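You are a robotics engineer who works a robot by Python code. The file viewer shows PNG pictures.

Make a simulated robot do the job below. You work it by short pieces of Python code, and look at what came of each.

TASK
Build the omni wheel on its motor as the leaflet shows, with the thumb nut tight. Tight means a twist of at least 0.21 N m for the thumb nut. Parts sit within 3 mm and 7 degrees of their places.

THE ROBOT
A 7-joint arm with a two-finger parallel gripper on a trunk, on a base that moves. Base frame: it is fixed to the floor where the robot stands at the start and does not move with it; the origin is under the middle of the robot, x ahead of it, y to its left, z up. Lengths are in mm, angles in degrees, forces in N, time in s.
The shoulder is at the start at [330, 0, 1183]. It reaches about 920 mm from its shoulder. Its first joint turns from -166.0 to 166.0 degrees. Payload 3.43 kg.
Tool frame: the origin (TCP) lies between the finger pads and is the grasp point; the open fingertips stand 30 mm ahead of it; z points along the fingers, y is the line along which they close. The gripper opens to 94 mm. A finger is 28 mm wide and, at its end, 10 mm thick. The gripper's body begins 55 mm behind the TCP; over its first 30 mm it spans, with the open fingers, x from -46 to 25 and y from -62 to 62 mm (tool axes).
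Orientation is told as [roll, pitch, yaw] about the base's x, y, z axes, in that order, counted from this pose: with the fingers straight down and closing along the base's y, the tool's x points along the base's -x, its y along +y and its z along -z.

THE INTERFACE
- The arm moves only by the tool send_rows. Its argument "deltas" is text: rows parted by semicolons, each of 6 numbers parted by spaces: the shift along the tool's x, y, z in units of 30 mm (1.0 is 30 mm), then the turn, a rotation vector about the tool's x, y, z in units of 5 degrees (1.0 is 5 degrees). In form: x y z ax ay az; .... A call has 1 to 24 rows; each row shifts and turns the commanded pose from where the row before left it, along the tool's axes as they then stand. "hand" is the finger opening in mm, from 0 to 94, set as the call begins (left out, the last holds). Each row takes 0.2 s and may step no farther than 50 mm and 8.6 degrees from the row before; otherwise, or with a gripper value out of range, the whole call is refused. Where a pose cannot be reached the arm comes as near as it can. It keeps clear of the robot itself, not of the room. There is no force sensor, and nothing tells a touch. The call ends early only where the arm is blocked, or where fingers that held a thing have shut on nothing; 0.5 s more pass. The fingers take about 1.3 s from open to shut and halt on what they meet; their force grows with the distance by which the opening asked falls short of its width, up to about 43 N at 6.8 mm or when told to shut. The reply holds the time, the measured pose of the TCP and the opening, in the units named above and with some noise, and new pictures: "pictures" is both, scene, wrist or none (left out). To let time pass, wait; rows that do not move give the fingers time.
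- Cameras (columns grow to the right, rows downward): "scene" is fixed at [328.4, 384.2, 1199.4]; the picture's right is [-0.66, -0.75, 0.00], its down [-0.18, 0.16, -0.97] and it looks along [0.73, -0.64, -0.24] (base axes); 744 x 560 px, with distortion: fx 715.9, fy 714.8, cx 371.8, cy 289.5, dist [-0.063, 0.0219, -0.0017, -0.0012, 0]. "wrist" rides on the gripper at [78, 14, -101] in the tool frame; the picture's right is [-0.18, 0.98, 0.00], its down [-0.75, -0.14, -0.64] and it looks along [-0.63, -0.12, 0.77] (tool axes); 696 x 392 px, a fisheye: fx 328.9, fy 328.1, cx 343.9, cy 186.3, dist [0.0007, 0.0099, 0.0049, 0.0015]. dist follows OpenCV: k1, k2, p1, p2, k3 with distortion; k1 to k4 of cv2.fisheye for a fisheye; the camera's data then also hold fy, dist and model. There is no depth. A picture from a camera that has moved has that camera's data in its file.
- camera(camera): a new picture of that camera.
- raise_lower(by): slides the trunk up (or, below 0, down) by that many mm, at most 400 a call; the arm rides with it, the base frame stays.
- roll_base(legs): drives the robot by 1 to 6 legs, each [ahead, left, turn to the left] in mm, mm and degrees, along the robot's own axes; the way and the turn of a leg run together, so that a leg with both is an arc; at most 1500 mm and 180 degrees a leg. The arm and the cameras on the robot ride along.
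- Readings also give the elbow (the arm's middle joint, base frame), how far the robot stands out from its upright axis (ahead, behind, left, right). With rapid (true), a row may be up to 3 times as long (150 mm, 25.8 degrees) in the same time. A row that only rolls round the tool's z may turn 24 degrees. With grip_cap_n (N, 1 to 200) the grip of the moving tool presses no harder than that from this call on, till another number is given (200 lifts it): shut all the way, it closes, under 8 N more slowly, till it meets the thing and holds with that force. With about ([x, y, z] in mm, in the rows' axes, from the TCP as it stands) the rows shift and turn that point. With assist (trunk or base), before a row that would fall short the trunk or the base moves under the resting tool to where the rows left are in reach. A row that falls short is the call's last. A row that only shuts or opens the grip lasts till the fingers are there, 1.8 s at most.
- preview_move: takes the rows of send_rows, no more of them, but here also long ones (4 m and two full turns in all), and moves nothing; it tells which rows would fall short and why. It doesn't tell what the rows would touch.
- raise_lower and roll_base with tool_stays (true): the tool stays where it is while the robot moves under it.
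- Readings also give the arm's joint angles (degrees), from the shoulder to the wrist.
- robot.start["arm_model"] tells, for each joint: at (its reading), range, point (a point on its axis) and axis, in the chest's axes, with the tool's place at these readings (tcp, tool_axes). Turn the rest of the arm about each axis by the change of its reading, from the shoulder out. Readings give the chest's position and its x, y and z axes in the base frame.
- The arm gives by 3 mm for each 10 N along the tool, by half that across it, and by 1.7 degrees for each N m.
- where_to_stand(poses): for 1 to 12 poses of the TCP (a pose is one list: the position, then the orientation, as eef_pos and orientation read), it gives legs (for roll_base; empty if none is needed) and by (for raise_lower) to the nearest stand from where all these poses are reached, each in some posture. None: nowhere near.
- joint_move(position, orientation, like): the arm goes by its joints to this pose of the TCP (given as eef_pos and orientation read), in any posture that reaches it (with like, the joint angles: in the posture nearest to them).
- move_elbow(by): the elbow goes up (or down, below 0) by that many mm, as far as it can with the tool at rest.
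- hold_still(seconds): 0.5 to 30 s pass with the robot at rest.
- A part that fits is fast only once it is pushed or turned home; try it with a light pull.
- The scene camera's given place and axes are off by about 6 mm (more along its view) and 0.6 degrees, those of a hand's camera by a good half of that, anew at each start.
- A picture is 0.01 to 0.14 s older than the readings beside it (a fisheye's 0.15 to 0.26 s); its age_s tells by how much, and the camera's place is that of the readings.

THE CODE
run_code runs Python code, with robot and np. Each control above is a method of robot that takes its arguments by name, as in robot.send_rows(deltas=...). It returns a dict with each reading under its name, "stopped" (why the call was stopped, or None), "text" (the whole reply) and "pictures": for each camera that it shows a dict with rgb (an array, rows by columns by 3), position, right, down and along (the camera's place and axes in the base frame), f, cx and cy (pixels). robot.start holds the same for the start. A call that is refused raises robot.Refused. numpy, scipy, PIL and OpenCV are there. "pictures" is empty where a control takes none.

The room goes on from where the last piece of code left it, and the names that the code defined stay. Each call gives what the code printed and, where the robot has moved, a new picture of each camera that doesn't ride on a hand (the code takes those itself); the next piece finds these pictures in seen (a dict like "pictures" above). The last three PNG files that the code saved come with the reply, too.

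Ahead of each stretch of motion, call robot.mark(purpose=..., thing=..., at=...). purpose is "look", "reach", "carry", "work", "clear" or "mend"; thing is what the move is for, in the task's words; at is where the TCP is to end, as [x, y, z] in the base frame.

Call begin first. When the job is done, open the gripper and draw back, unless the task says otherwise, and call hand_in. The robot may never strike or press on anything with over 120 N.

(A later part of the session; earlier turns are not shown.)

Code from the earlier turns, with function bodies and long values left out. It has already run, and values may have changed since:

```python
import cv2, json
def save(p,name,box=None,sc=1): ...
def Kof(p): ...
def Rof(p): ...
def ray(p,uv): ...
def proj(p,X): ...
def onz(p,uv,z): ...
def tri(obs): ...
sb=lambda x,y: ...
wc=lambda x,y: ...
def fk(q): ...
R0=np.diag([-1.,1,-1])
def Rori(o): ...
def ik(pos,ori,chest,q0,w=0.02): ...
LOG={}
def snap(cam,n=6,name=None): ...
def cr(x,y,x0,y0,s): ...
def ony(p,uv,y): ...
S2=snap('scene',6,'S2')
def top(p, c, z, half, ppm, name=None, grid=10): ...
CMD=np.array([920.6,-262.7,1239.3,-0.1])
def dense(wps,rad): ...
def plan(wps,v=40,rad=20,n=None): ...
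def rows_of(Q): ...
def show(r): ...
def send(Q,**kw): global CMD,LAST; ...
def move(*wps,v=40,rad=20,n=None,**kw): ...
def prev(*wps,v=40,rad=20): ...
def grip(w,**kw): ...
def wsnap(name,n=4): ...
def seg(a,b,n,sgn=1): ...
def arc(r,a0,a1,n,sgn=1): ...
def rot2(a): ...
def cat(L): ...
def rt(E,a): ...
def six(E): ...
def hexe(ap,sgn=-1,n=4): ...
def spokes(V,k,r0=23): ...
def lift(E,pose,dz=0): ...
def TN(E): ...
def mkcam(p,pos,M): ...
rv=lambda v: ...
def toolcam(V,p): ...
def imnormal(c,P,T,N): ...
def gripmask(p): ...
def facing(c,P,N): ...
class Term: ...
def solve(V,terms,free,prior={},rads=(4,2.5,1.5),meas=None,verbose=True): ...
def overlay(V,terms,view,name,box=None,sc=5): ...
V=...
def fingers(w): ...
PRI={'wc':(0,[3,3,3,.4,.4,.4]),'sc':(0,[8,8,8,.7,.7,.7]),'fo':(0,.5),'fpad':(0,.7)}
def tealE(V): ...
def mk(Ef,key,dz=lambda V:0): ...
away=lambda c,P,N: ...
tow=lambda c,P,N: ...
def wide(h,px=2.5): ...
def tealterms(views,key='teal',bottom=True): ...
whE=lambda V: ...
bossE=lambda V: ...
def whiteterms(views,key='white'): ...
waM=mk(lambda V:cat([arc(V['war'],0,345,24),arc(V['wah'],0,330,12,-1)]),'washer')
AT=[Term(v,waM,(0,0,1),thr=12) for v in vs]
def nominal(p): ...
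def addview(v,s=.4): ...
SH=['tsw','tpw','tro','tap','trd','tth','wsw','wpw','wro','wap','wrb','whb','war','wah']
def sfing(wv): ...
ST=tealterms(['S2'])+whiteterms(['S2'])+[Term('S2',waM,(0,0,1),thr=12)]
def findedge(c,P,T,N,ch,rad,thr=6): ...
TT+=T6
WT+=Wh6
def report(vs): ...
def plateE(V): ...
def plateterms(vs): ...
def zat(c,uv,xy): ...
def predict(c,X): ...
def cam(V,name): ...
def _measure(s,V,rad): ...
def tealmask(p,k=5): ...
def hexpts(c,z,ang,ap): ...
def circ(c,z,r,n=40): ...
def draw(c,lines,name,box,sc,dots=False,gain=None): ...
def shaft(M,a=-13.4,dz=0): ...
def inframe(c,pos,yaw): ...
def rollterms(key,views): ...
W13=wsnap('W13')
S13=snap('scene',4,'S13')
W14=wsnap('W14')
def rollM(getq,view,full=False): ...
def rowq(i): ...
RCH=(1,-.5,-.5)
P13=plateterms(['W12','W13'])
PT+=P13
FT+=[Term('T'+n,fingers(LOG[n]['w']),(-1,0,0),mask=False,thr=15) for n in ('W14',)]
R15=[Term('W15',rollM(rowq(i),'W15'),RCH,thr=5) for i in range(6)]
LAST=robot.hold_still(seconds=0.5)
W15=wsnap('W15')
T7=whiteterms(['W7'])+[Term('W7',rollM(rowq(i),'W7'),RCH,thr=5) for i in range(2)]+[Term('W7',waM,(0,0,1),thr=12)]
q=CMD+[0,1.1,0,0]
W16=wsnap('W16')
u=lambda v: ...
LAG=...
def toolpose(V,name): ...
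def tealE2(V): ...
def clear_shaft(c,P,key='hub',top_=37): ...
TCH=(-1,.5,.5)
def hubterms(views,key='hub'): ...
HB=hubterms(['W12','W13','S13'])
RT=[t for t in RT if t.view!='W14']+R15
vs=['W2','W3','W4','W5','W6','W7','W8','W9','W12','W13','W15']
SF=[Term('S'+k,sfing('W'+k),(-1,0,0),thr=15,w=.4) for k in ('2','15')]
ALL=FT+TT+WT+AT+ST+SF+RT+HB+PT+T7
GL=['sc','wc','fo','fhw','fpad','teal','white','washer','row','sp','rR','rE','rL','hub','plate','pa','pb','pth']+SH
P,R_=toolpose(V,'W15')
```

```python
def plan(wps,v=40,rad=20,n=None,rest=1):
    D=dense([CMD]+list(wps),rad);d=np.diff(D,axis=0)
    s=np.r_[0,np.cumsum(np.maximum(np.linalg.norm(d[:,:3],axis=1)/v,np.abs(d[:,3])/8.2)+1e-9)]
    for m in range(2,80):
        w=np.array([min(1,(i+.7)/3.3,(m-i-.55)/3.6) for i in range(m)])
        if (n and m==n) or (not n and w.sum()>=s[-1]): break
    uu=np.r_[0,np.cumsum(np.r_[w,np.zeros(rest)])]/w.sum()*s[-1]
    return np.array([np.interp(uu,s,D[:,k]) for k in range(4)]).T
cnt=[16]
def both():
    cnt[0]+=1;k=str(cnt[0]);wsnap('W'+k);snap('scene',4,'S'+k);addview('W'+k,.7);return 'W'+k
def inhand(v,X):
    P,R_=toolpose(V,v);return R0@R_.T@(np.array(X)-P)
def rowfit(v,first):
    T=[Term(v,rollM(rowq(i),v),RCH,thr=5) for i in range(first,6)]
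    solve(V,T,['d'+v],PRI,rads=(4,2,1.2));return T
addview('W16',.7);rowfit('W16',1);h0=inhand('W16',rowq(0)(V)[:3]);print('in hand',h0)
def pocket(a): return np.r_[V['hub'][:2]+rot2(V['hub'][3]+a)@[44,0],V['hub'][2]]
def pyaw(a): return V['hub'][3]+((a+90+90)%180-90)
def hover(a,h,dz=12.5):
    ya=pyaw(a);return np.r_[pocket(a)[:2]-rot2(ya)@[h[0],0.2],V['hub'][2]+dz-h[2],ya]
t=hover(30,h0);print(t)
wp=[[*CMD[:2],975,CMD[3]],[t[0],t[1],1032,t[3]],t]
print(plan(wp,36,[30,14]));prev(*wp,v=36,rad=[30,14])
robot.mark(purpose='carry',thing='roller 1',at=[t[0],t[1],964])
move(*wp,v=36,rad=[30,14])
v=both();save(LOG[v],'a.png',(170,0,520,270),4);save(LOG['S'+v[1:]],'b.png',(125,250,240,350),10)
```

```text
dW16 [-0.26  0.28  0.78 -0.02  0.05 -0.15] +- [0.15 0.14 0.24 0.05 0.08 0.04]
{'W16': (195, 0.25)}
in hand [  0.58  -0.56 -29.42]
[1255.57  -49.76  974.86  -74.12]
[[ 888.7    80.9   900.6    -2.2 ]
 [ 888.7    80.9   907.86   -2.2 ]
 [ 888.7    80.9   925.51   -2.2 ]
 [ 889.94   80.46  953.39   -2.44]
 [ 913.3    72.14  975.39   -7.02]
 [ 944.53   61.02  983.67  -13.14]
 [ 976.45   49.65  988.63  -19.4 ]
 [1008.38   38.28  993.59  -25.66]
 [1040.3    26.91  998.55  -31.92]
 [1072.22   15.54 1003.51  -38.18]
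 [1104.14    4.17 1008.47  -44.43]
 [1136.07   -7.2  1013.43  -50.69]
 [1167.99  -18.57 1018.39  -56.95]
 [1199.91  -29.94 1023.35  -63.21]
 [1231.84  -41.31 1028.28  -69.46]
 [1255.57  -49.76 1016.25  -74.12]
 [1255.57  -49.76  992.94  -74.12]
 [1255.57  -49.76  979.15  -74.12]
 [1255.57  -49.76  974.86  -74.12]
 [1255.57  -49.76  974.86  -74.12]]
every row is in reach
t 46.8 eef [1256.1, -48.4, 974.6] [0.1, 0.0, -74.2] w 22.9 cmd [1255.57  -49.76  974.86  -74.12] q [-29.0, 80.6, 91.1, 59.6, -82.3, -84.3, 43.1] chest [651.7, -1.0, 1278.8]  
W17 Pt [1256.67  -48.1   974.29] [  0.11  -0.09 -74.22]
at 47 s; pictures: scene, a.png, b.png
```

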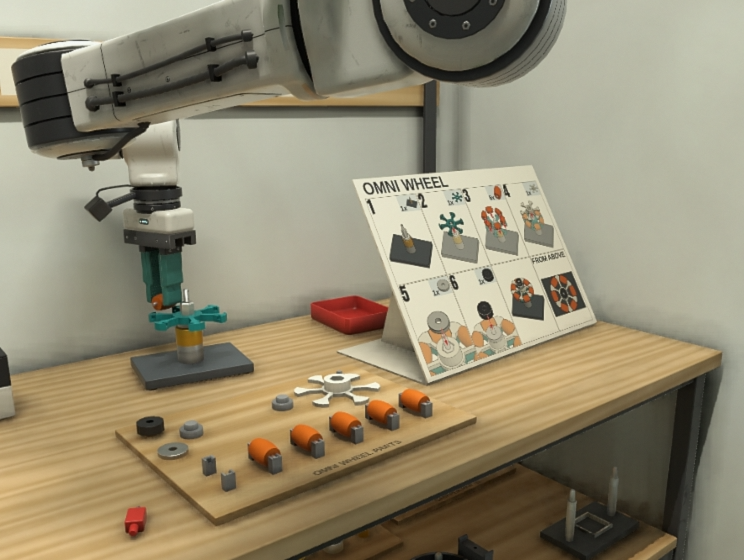

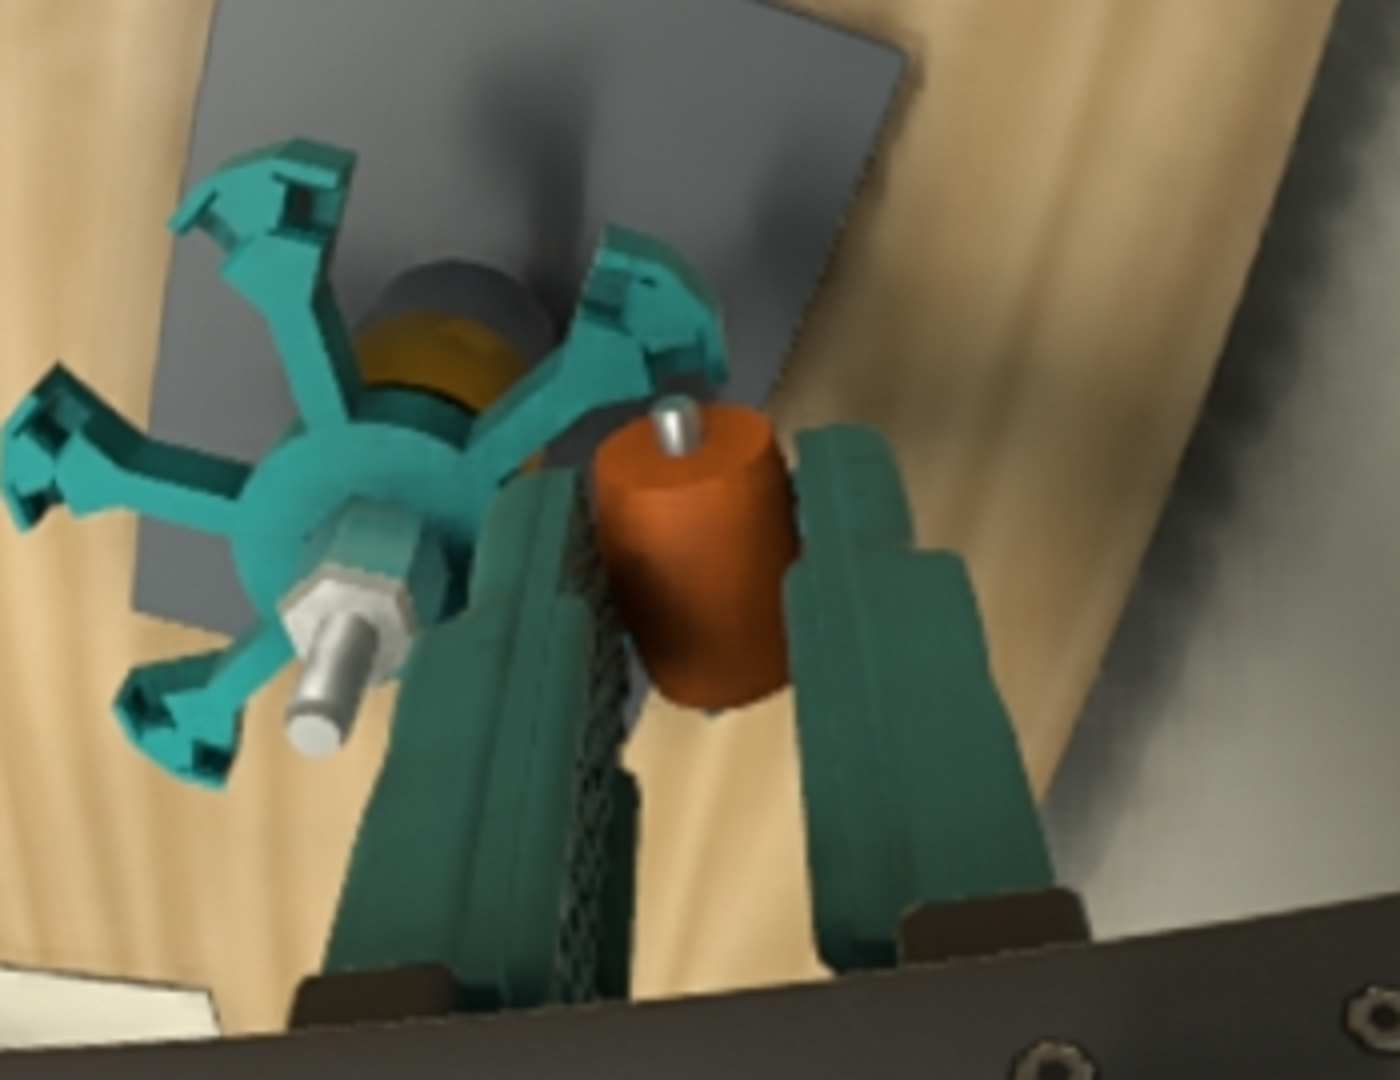

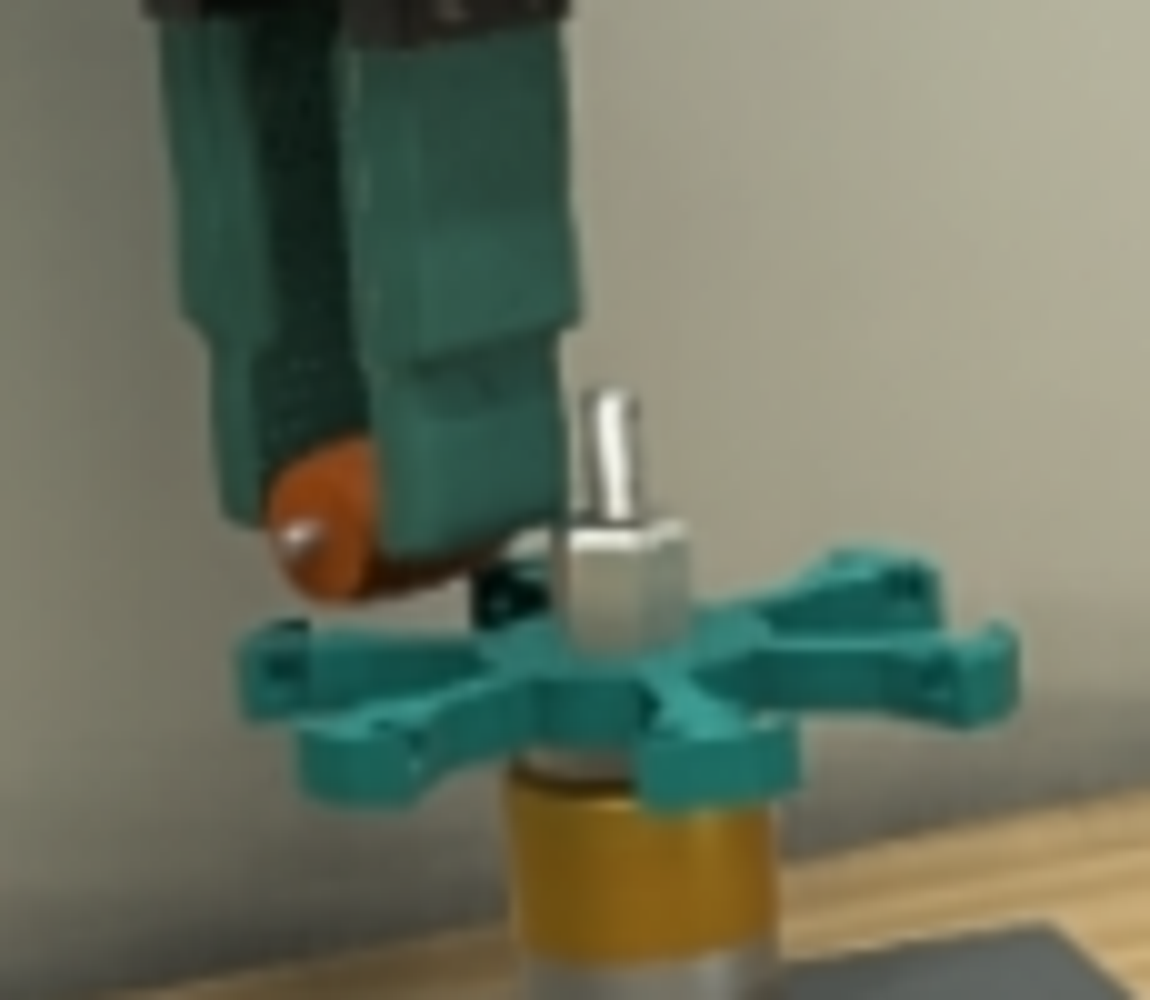

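```python
def heldq(v):
    def f(V):
        P,R_=toolpose(V,v);h=V['hr'];Rh=R_@R0
        return np.r_[P+Rh@h[:3],np.degrees(np.arctan2(Rh[1,0],Rh[0,0]))+h[3],h[4]]
    return f
def orangemask(p,k=5):
    a=p['rgb'];m=(a[...,0]>1.75*a[...,1])&(a[...,0]>40);p['held']=cv2.dilate(m.astype(np.uint8),np.ones((k,k),np.uint8))
def notfing(v):
    def f(c,P,N):
        Pn,Rn=toolpose(V,v);w=LOG[v]['w']/2;ok=np.ones(len(P),bool);d=c['position']-P;d/=np.linalg.norm(d,axis=1,keepdims=True)
        for s in np.arange(0,90,2):
            X=(P+s*d-Pn)@Rn;ok&=~((np.abs(X[:,0])<15.5)&(np.abs(X[:,1])>w-1)&(np.abs(X[:,1])<w+12)&(X[:,2]<32))
        return ok
    return f
def align(v,a,h0,pic=True,verbose=True):
    p=LOG[v];orangemask(p);s='S'+v[1:]
    Th=hubterms([v]);Tp=plateterms([v])
    solve(V,Th+Tp,['d'+v],PRI,rads=(4,2.5),verbose=False)
    solve(V,Th+Tp,['d'+v,'hub'],{**PRI,'hub':(V['hub'].copy(),[.25,.25,.05,.7])},rads=(1.5,1.2),verbose=verbose)
    V['hr']=np.r_[h0[0],0.2,h0[2],0,0]
    Tr=[Term('H'+v,rollM(lambda V:V['hr'],'H'+v,True),RCH,thr=5)]
    pr={'hr':(V['hr'].copy(),[1,.4,1,1,1.5])}
    solve(V,Tr,['hr'],pr,rads=(3,2,1.2),verbose=verbose);q1=heldq(v)(V)
    Ts=[Term(s,rollM(heldq(v),s,True),RCH,notfing(v),thr=8,w=.6)]
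    solve(V,Tr+Ts,['hr'],pr,rads=(1.5,1.2),verbose=verbose);q=heldq(v)(V)
    ya=pyaw(a)
    for qq in(q1,q):
        e=qq[:3]-pocket(a);print('roller-pocket axial,lateral',rot2(-ya)@e[:2],'z',round(e[2],2),'yaw',round(qq[3]-ya,2),'pitch',round(qq[4],2))
    gap=toolpose(V,v)[0][2]-30-V['hub'][2];print('tip gap',gap);report([v])
    if pic: overlay(V,Th[::-1]+Tp,v,'a.png');overlay(V,Tr,'H'+v,'b.png');overlay(V,Ts+hubterms([s])[:1],s,'c.png')
    p['terms']=Th+Tp
    return (q1[:3]+q[:3])/2-pocket(a),q[3]-ya,gap
e,ey,gap=align(v,30,h0)
```

```text
dW17 [ 0.11 -0.16  1.49  0.   -0.02 -0.01] +- [0.18 0.24 0.24 0.07 0.07 0.07]
hub [1213.82  -62.27  932.93  -14.09] +- [0.14 0.2  0.05 0.11]
{'W17': (130, 0.25)}
hr [  0.44   0.24 -29.2    0.13   0.06] +- [0.32 0.17 0.66 0.89 1.36]
{'HW17': (11, 0.1)}
hr [  0.63   0.17 -29.58   0.19   0.56] +- [0.26 0.16 0.53 0.89 1.34]
{'HW17': (12, 0.19), 'S17': (9, 1.35)}
roller-pocket axial,lateral [-0.37  0.2 ] z 14.3 yaw 0.05 pitch 0.06
roller-pocket axial,lateral [-0.18  0.13] z 13.91 yaw 0.1 pitch 0.56
tip gap 13.493092756727265
W17 cmd [0.27 0.32 1.56] [ 0.08 -0.02 -0.06] eef [-0.26 -1.04  1.83] [-0.02 -0.02  0.03] Pt [-0.82 -1.34  2.14] [-0.04  0.06  0.05]
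at 47 s; pictures: a.png, b.png, c.png
```

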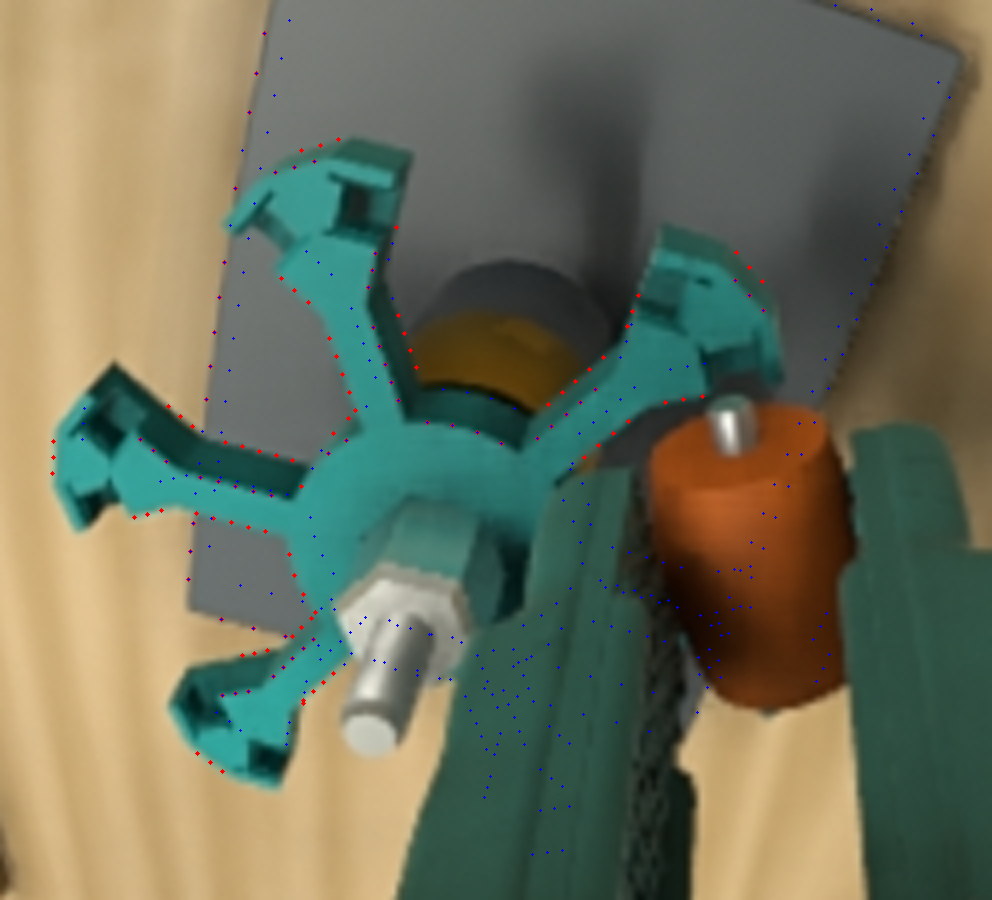

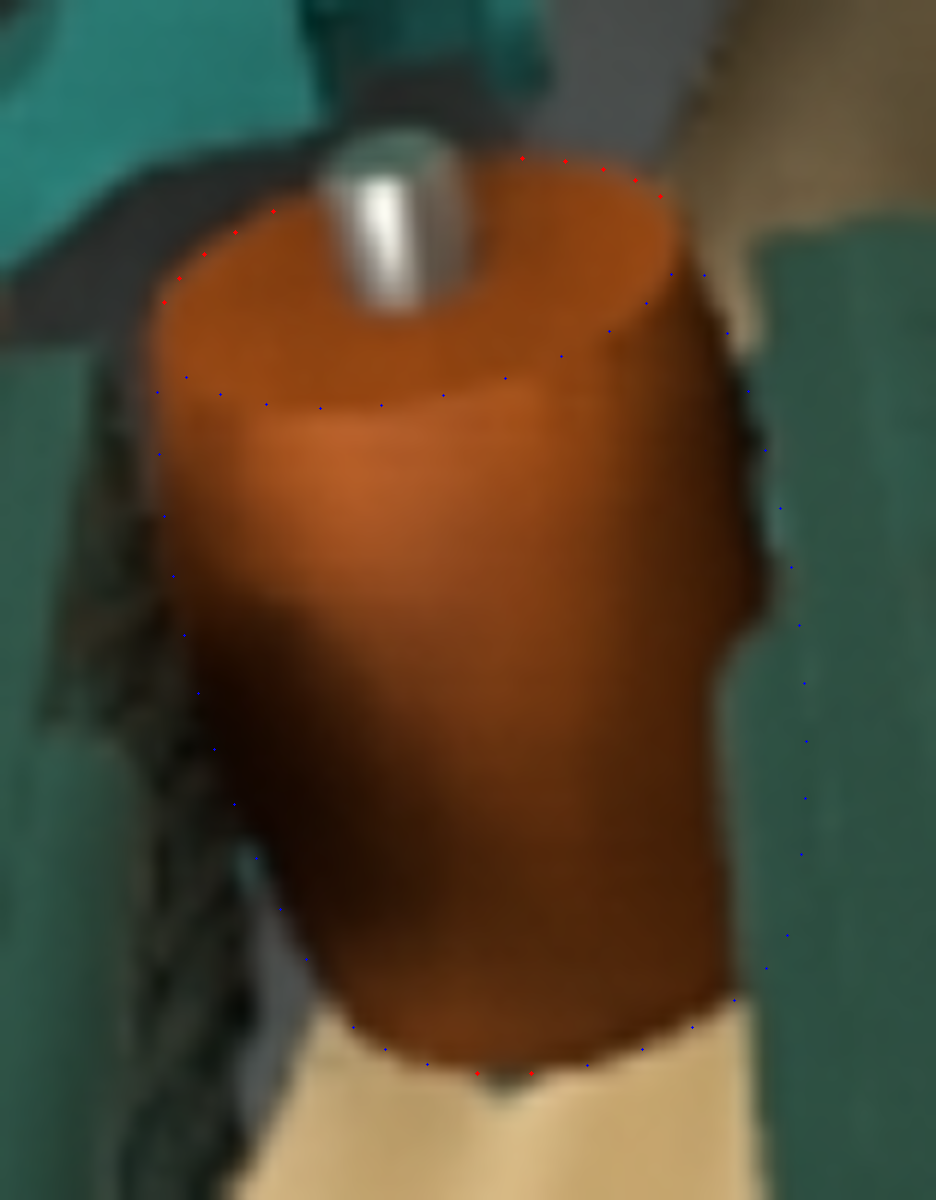

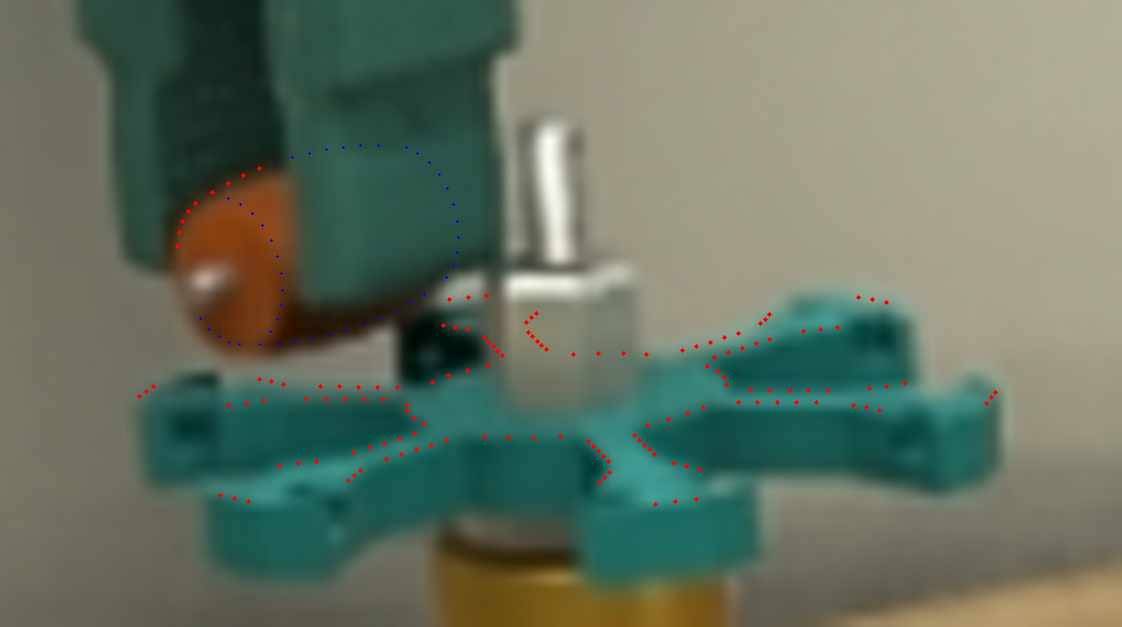

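```python
def shift(a,b,box):
    A=a['rgb'][box[1]:box[3],box[0]:box[2]].mean(2).astype(np.float32);B=b['rgb'][box[1]:box[3],box[0]:box[2]].mean(2).astype(np.float32)
    cc,Wm=cv2.findTransformECC(A,B,np.eye(2,3,dtype=np.float32),cv2.MOTION_TRANSLATION,(3,100,1e-6),None,1);return Wm[:,2],round(cc,3)
for k in('S4','S8','S12','S13','S17'): print(k,shift(S2,LOG[k],(125,350,260,395)),shift(S2,LOG[k],(420,230,560,340)))
print('hub 13->17',shift(S13,LOG['S17'],(196,300,232,335)),shift(S13,LOG['S17'],(146,313,178,335)))
print('roller 16->17',shift(W16,LOG['W17'],(335,165,362,182)))
V['hub6']=np.r_[V['hub'],0,0]
for vv in(['S17'],['S13'],['W17'],['W12'],['W13']):
    V['hub6']=np.r_[V['hub'],0,0];T=hubterms(vv,'hub6');print(vv)
    solve(V,T,['hub6'],{'hub6':(V['hub6'].copy(),[1,1,2,1,2,2])},rads=(1.5,1.2))
def hublines(q):
    L=[]
    for k in range(6):
        h=[rot2(30)@[32.9,-15.65],rot2(30)@[49.8,-15.65],[54.8,4.7]];h=[[19.8,2.9]]+h;h=np.array(h+[[a,-b] for a,b in h[::-1]])@rot2(60*k).T
        L.append(lift((h,h),list(q))[0])
    return L
draw(cam(V,'W17'),hublines(V['hub']),'a.png',(165,25,365,205),7)
draw(cam(V,'S17'),hublines(V['hub']),'b.png',(142,285,232,338),16)
```

```text
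S4 (array([-0.2 ,  0.21], dtype=float32), 0.87) (array([-0.01, -0.04], dtype=float32), 0.957)
S8 (array([-1.34,  0.14], dtype=float32), 0.904) (array([-0.02, -0.04], dtype=float32), 0.957)
S12 (array([-1.79,  0.16], dtype=float32), 0.858) (array([-0.01, -0.04], dtype=float32), 0.957)
S13 (array([-1.55,  0.04], dtype=float32), 0.871) (array([-0.01, -0.04], dtype=float32), 0.957)
S17 (array([-1.73,  0.24], dtype=float32), 0.864) (array([-0.01, -0.04], dtype=float32), 0.957)
hub 13->17 (array([0.04, 0.18], dtype=float32), 0.978) (array([-0.33,  0.05], dtype=float32), 0.813)
roller 16->17 (array([-4.98, -3.21], dtype=float32), 0.668)
['S17']
hub6 [1213.83  -62.37  932.89  -14.17   -0.01   -0.33] +- [0.88 0.49 0.28 0.49 0.23 0.22]
{'S17': (121, 0.29)}
['S13']
hub6 [1213.76  -62.34  932.96  -13.74   -0.12   -0.7 ] +- [0.88 0.49 0.28 0.5  0.24 0.24]
{'S13': (116, 0.35)}
['W17']
hub6 [1213.76  -62.43  932.61  -14.07   -0.05    0.14] +- [0.09 0.15 0.28 0.1  0.25 0.29]
{'W17': (115, 0.12)}
['W12']
hub6 [1213.55  -62.29  933.03  -14.12    0.09   -0.  ] +- [0.08 0.05 0.15 0.09 0.23 0.16]
{'W12': (126, 0.27)}
['W13']
hub6 [1213.82  -62.41  932.6   -14.02    0.13   -0.1 ] +- [0.2  0.1  0.34 0.12 0.25 0.21]
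{'W13': (156, 0.26)}
at 47 s; pictures: a.png, b.png
```

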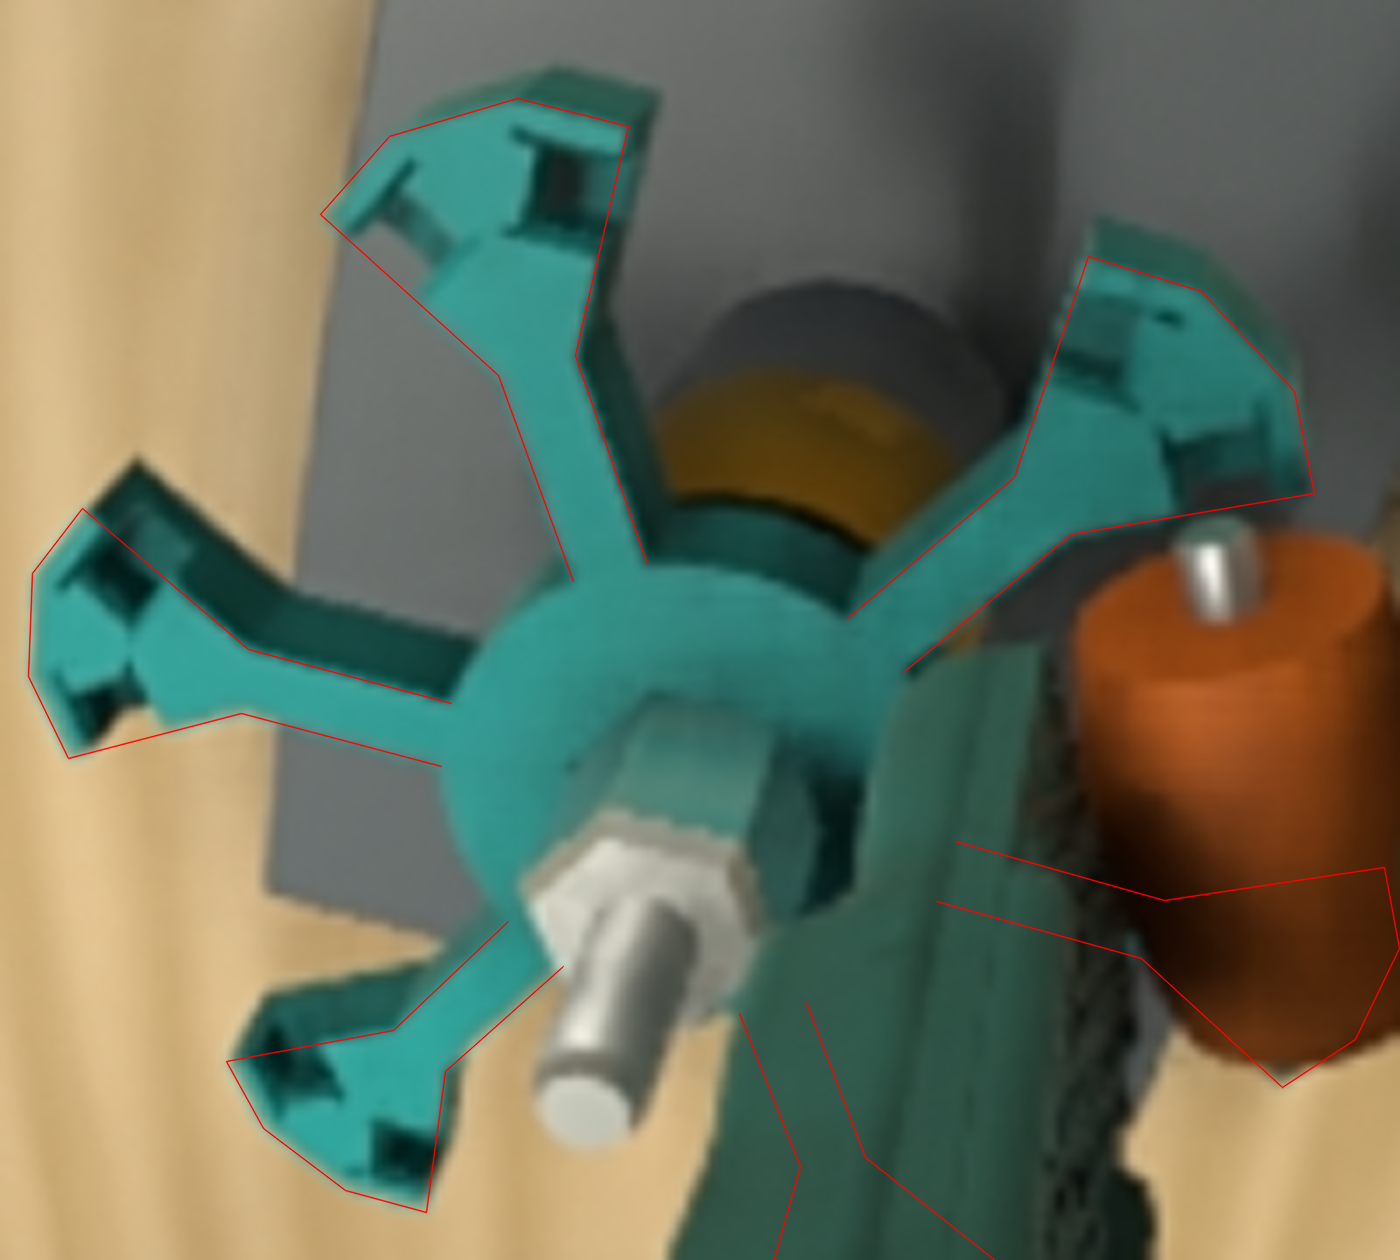

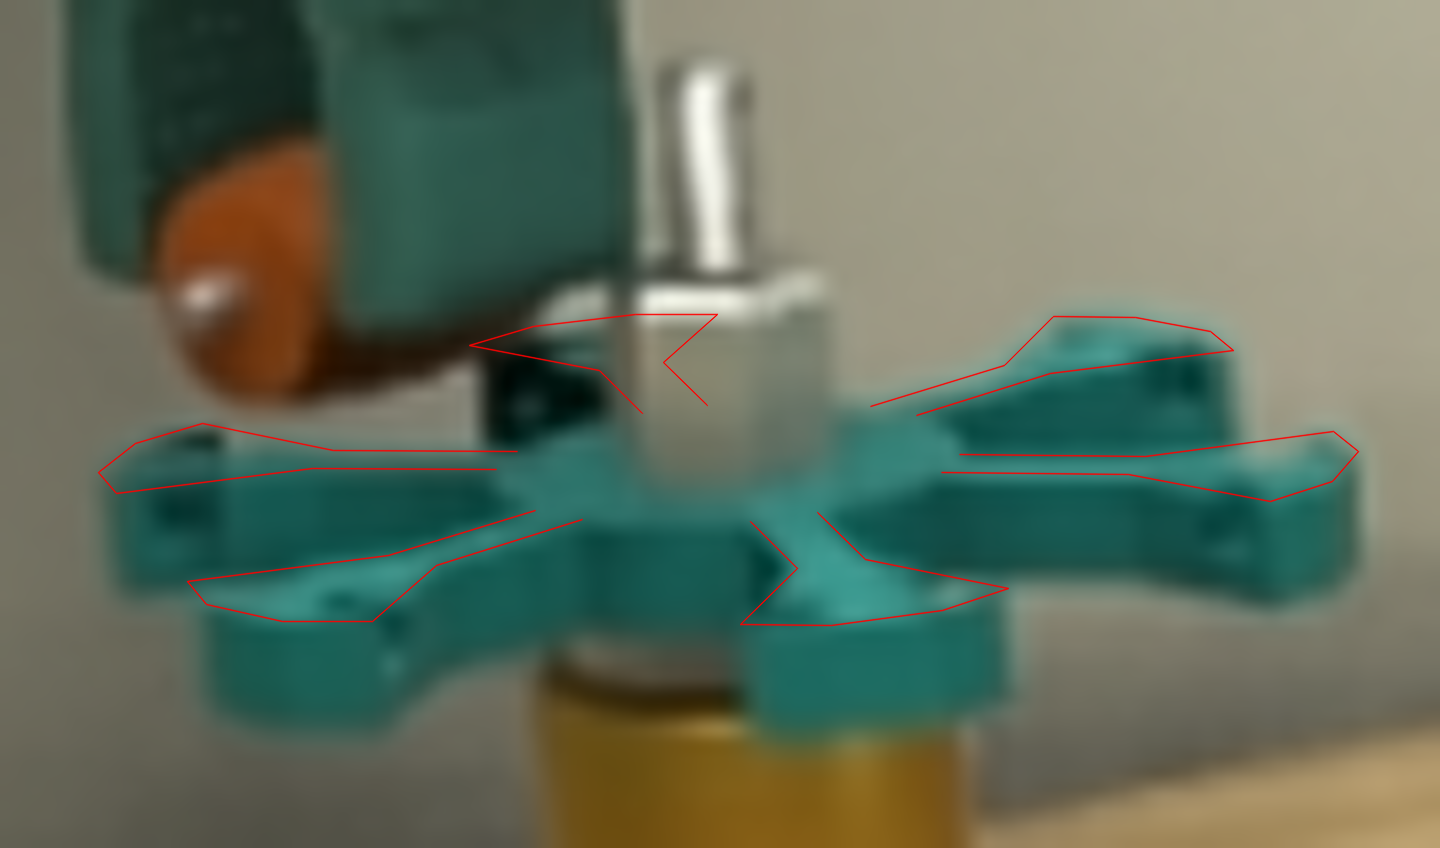

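```python
move(CMD+[0,0,-11.7,0],v=4)
v=both();e,ey,gap=align(v,30,h0);save(LOG[v],'a.png',(280,50,420,200),8)
```

```text
t 48.5 eef [1257.3, -48.8, 964.1] [0.1, 0.0, -74.2] w 22.9 cmd [1255.57  -49.76  963.16  -74.12] q [-28.7, 79.6, 91.2, 58.8, -81.6, -83.5, 43.4] chest [651.6, -1.0, 1278.7]  
W18 Pt [1258.04  -48.29  963.39] [  0.08  -0.01 -74.24]
dW18 [ 0.07  0.19  0.07 -0.02  0.01  0.  ] +- [0.17 0.23 0.19 0.07 0.07 0.07]
hub [1213.9   -62.35  932.93  -13.78] +- [0.14 0.2  0.05 0.11]
{'W18': (123, 0.15)}
hr [  0.42   0.09 -29.28   0.1    0.15] +- [0.32 0.14 0.47 0.63 0.49]
{'HW18': (19, 0.13)}
hr [  0.61   0.05 -29.56   0.27   0.35] +- [0.22 0.14 0.31 0.63 0.46]
{'HW18': (19, 0.2), 'S18': (12, 0.14)}
roller-pocket axial,lateral [-0.35  0.51] z 1.49 yaw -0.28 pitch 0.15
roller-pocket axial,lateral [-0.16  0.47] z 1.21 yaw -0.11 pitch 0.35
tip gap 0.7714054623086213
W18 cmd [0.75 0.56 0.54] [ 0.03 -0.02 -0.05] eef [-0.98 -0.4  -0.39] [-0.07 -0.02  0.03] Pt [-1.72 -0.91  0.31] [-0.04 -0.01  0.07]
at 49 s; pictures: scene, b.png, c.png, a.png
```

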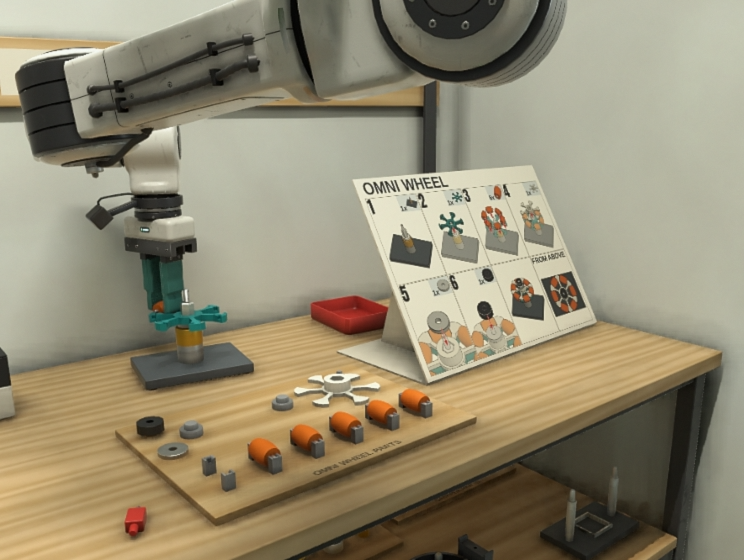

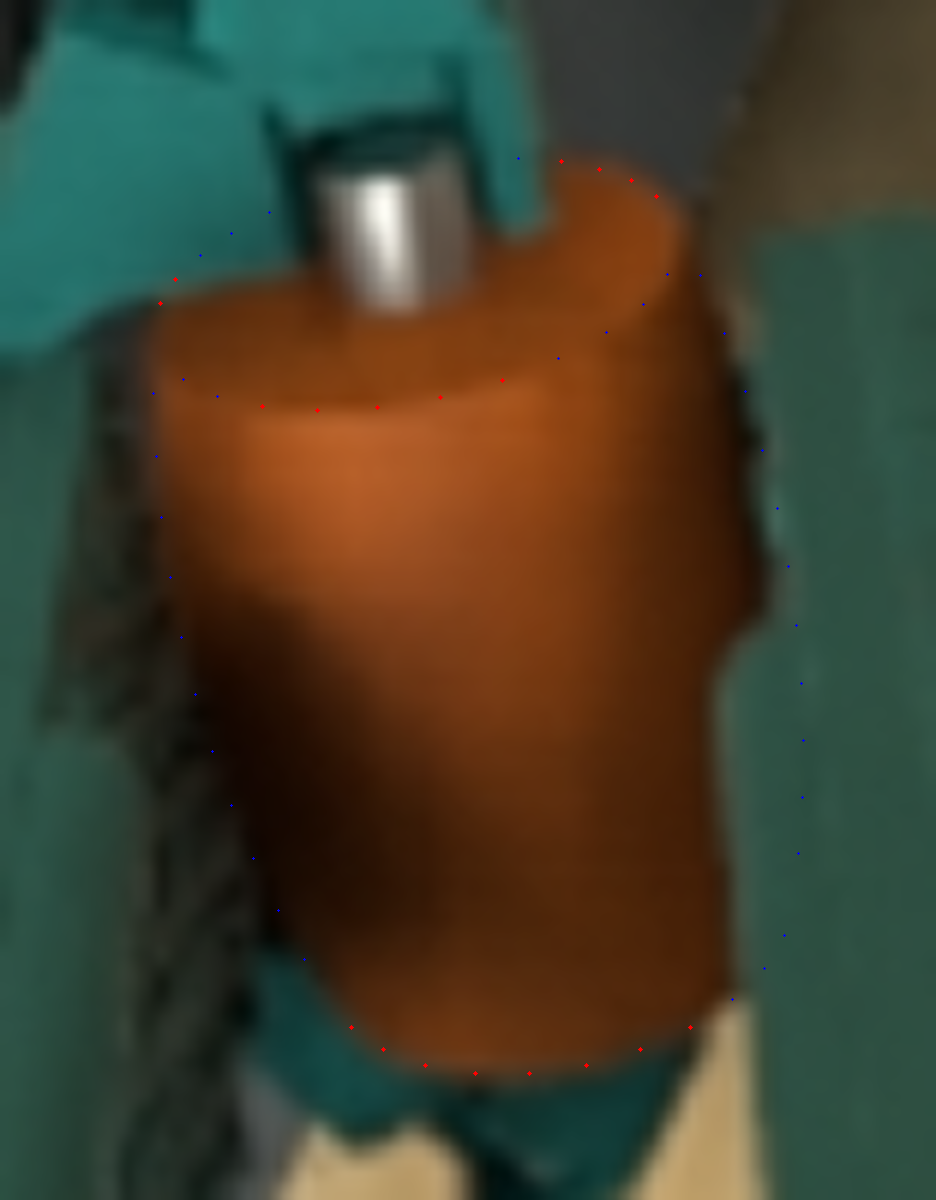

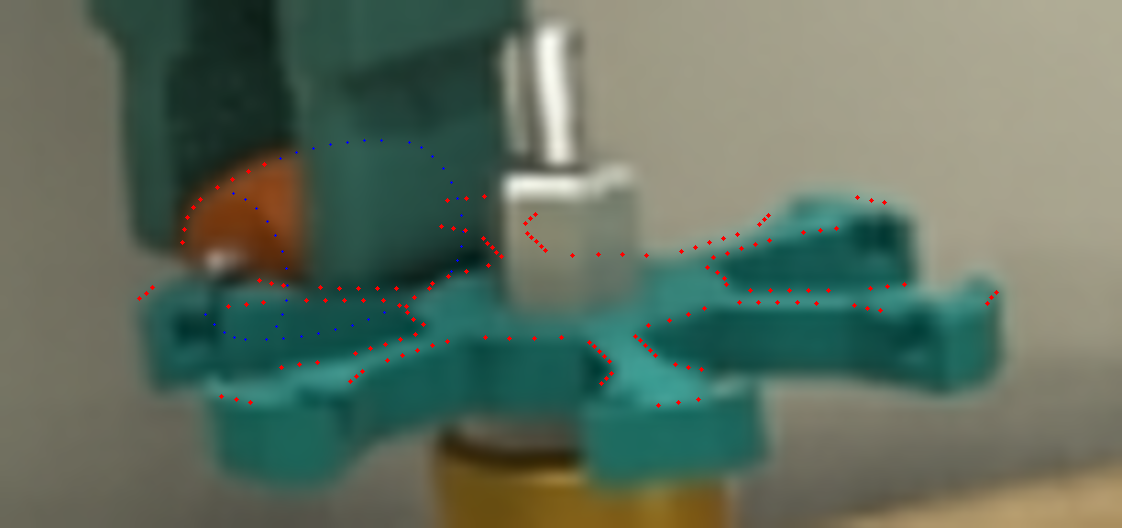

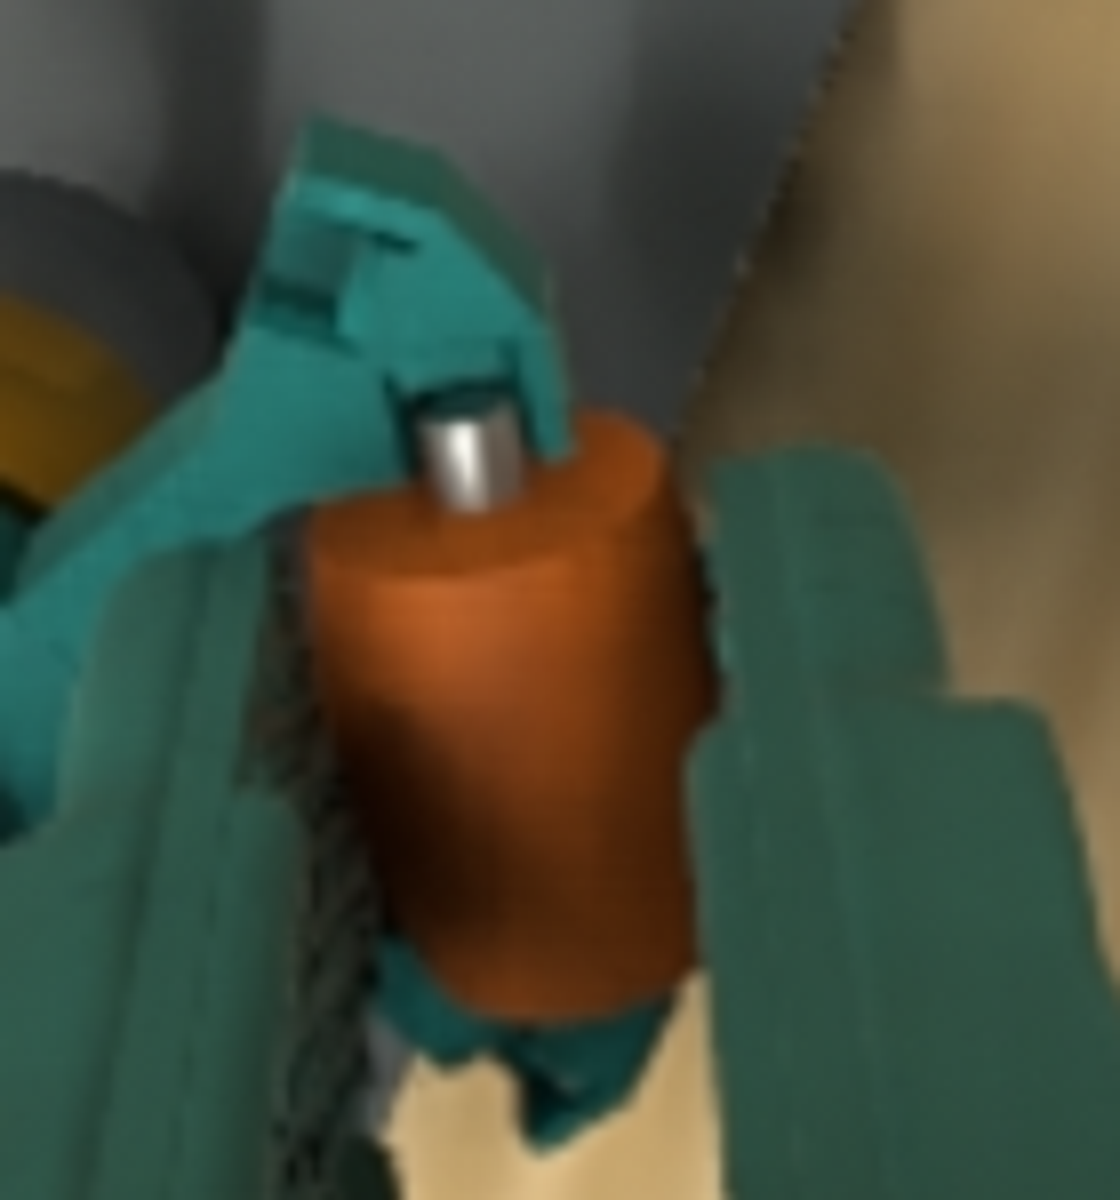

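```python
robot.mark(purpose='clear',thing='roller 1',at=[CMD[0],CMD[1],1015])
grip(35)
v=both();save(LOG[v],'a.png',(200,30,440,220),6);save(LOG['S'+v[1:]],'b.png',(125,260,240,350),10)
def seated(v,a,pic=None):
    orangemask(LOG[v]);Th=hubterms([v])+plateterms([v]);solve(V,Th,['d'+v],PRI,rads=(3,2,1.2),verbose=False);LOG[v].pop('held')
    V['sr']=np.r_[pocket(a)-[0,0,2.5],pyaw(a),0];T=[Term(v,rollM(lambda V:V['sr'],v),RCH,thr=5)]
    solve(V,T,['sr'],{'sr':(V['sr'].copy(),[.6,.6,3,2,3])},rads=(3,2,1.2),verbose=False)
    e=V['sr'][:3]-pocket(a);print('seated',rot2(-pyaw(a))@e[:2],'z',round(e[2],2),'yaw',round(V['sr'][3]-pyaw(a),2),'pitch',round(V['sr'][4],2),T[0].ok.sum())
    if pic: overlay(V,T,v,pic)
    return e
seated(v,30,'c.png')
```

```text
t 49.3 eef [1257.6, -48.7, 964.1] [0.0, 0.0, -74.2] w 34.6 cmd [1255.57  -49.76  963.16  -74.12] q [-28.6, 79.6, 91.2, 58.7, -81.6, -83.6, 43.5] chest [651.6, -0.9, 1278.8]  
W19 Pt [1258.35  -48.09  963.29] [  0.03   0.   -74.25]
seated [-0.42 -0.52] z -4.81 yaw 1.17 pitch -2.52 15
at 49 s; pictures: scene, a.png, b.png, c.png
```

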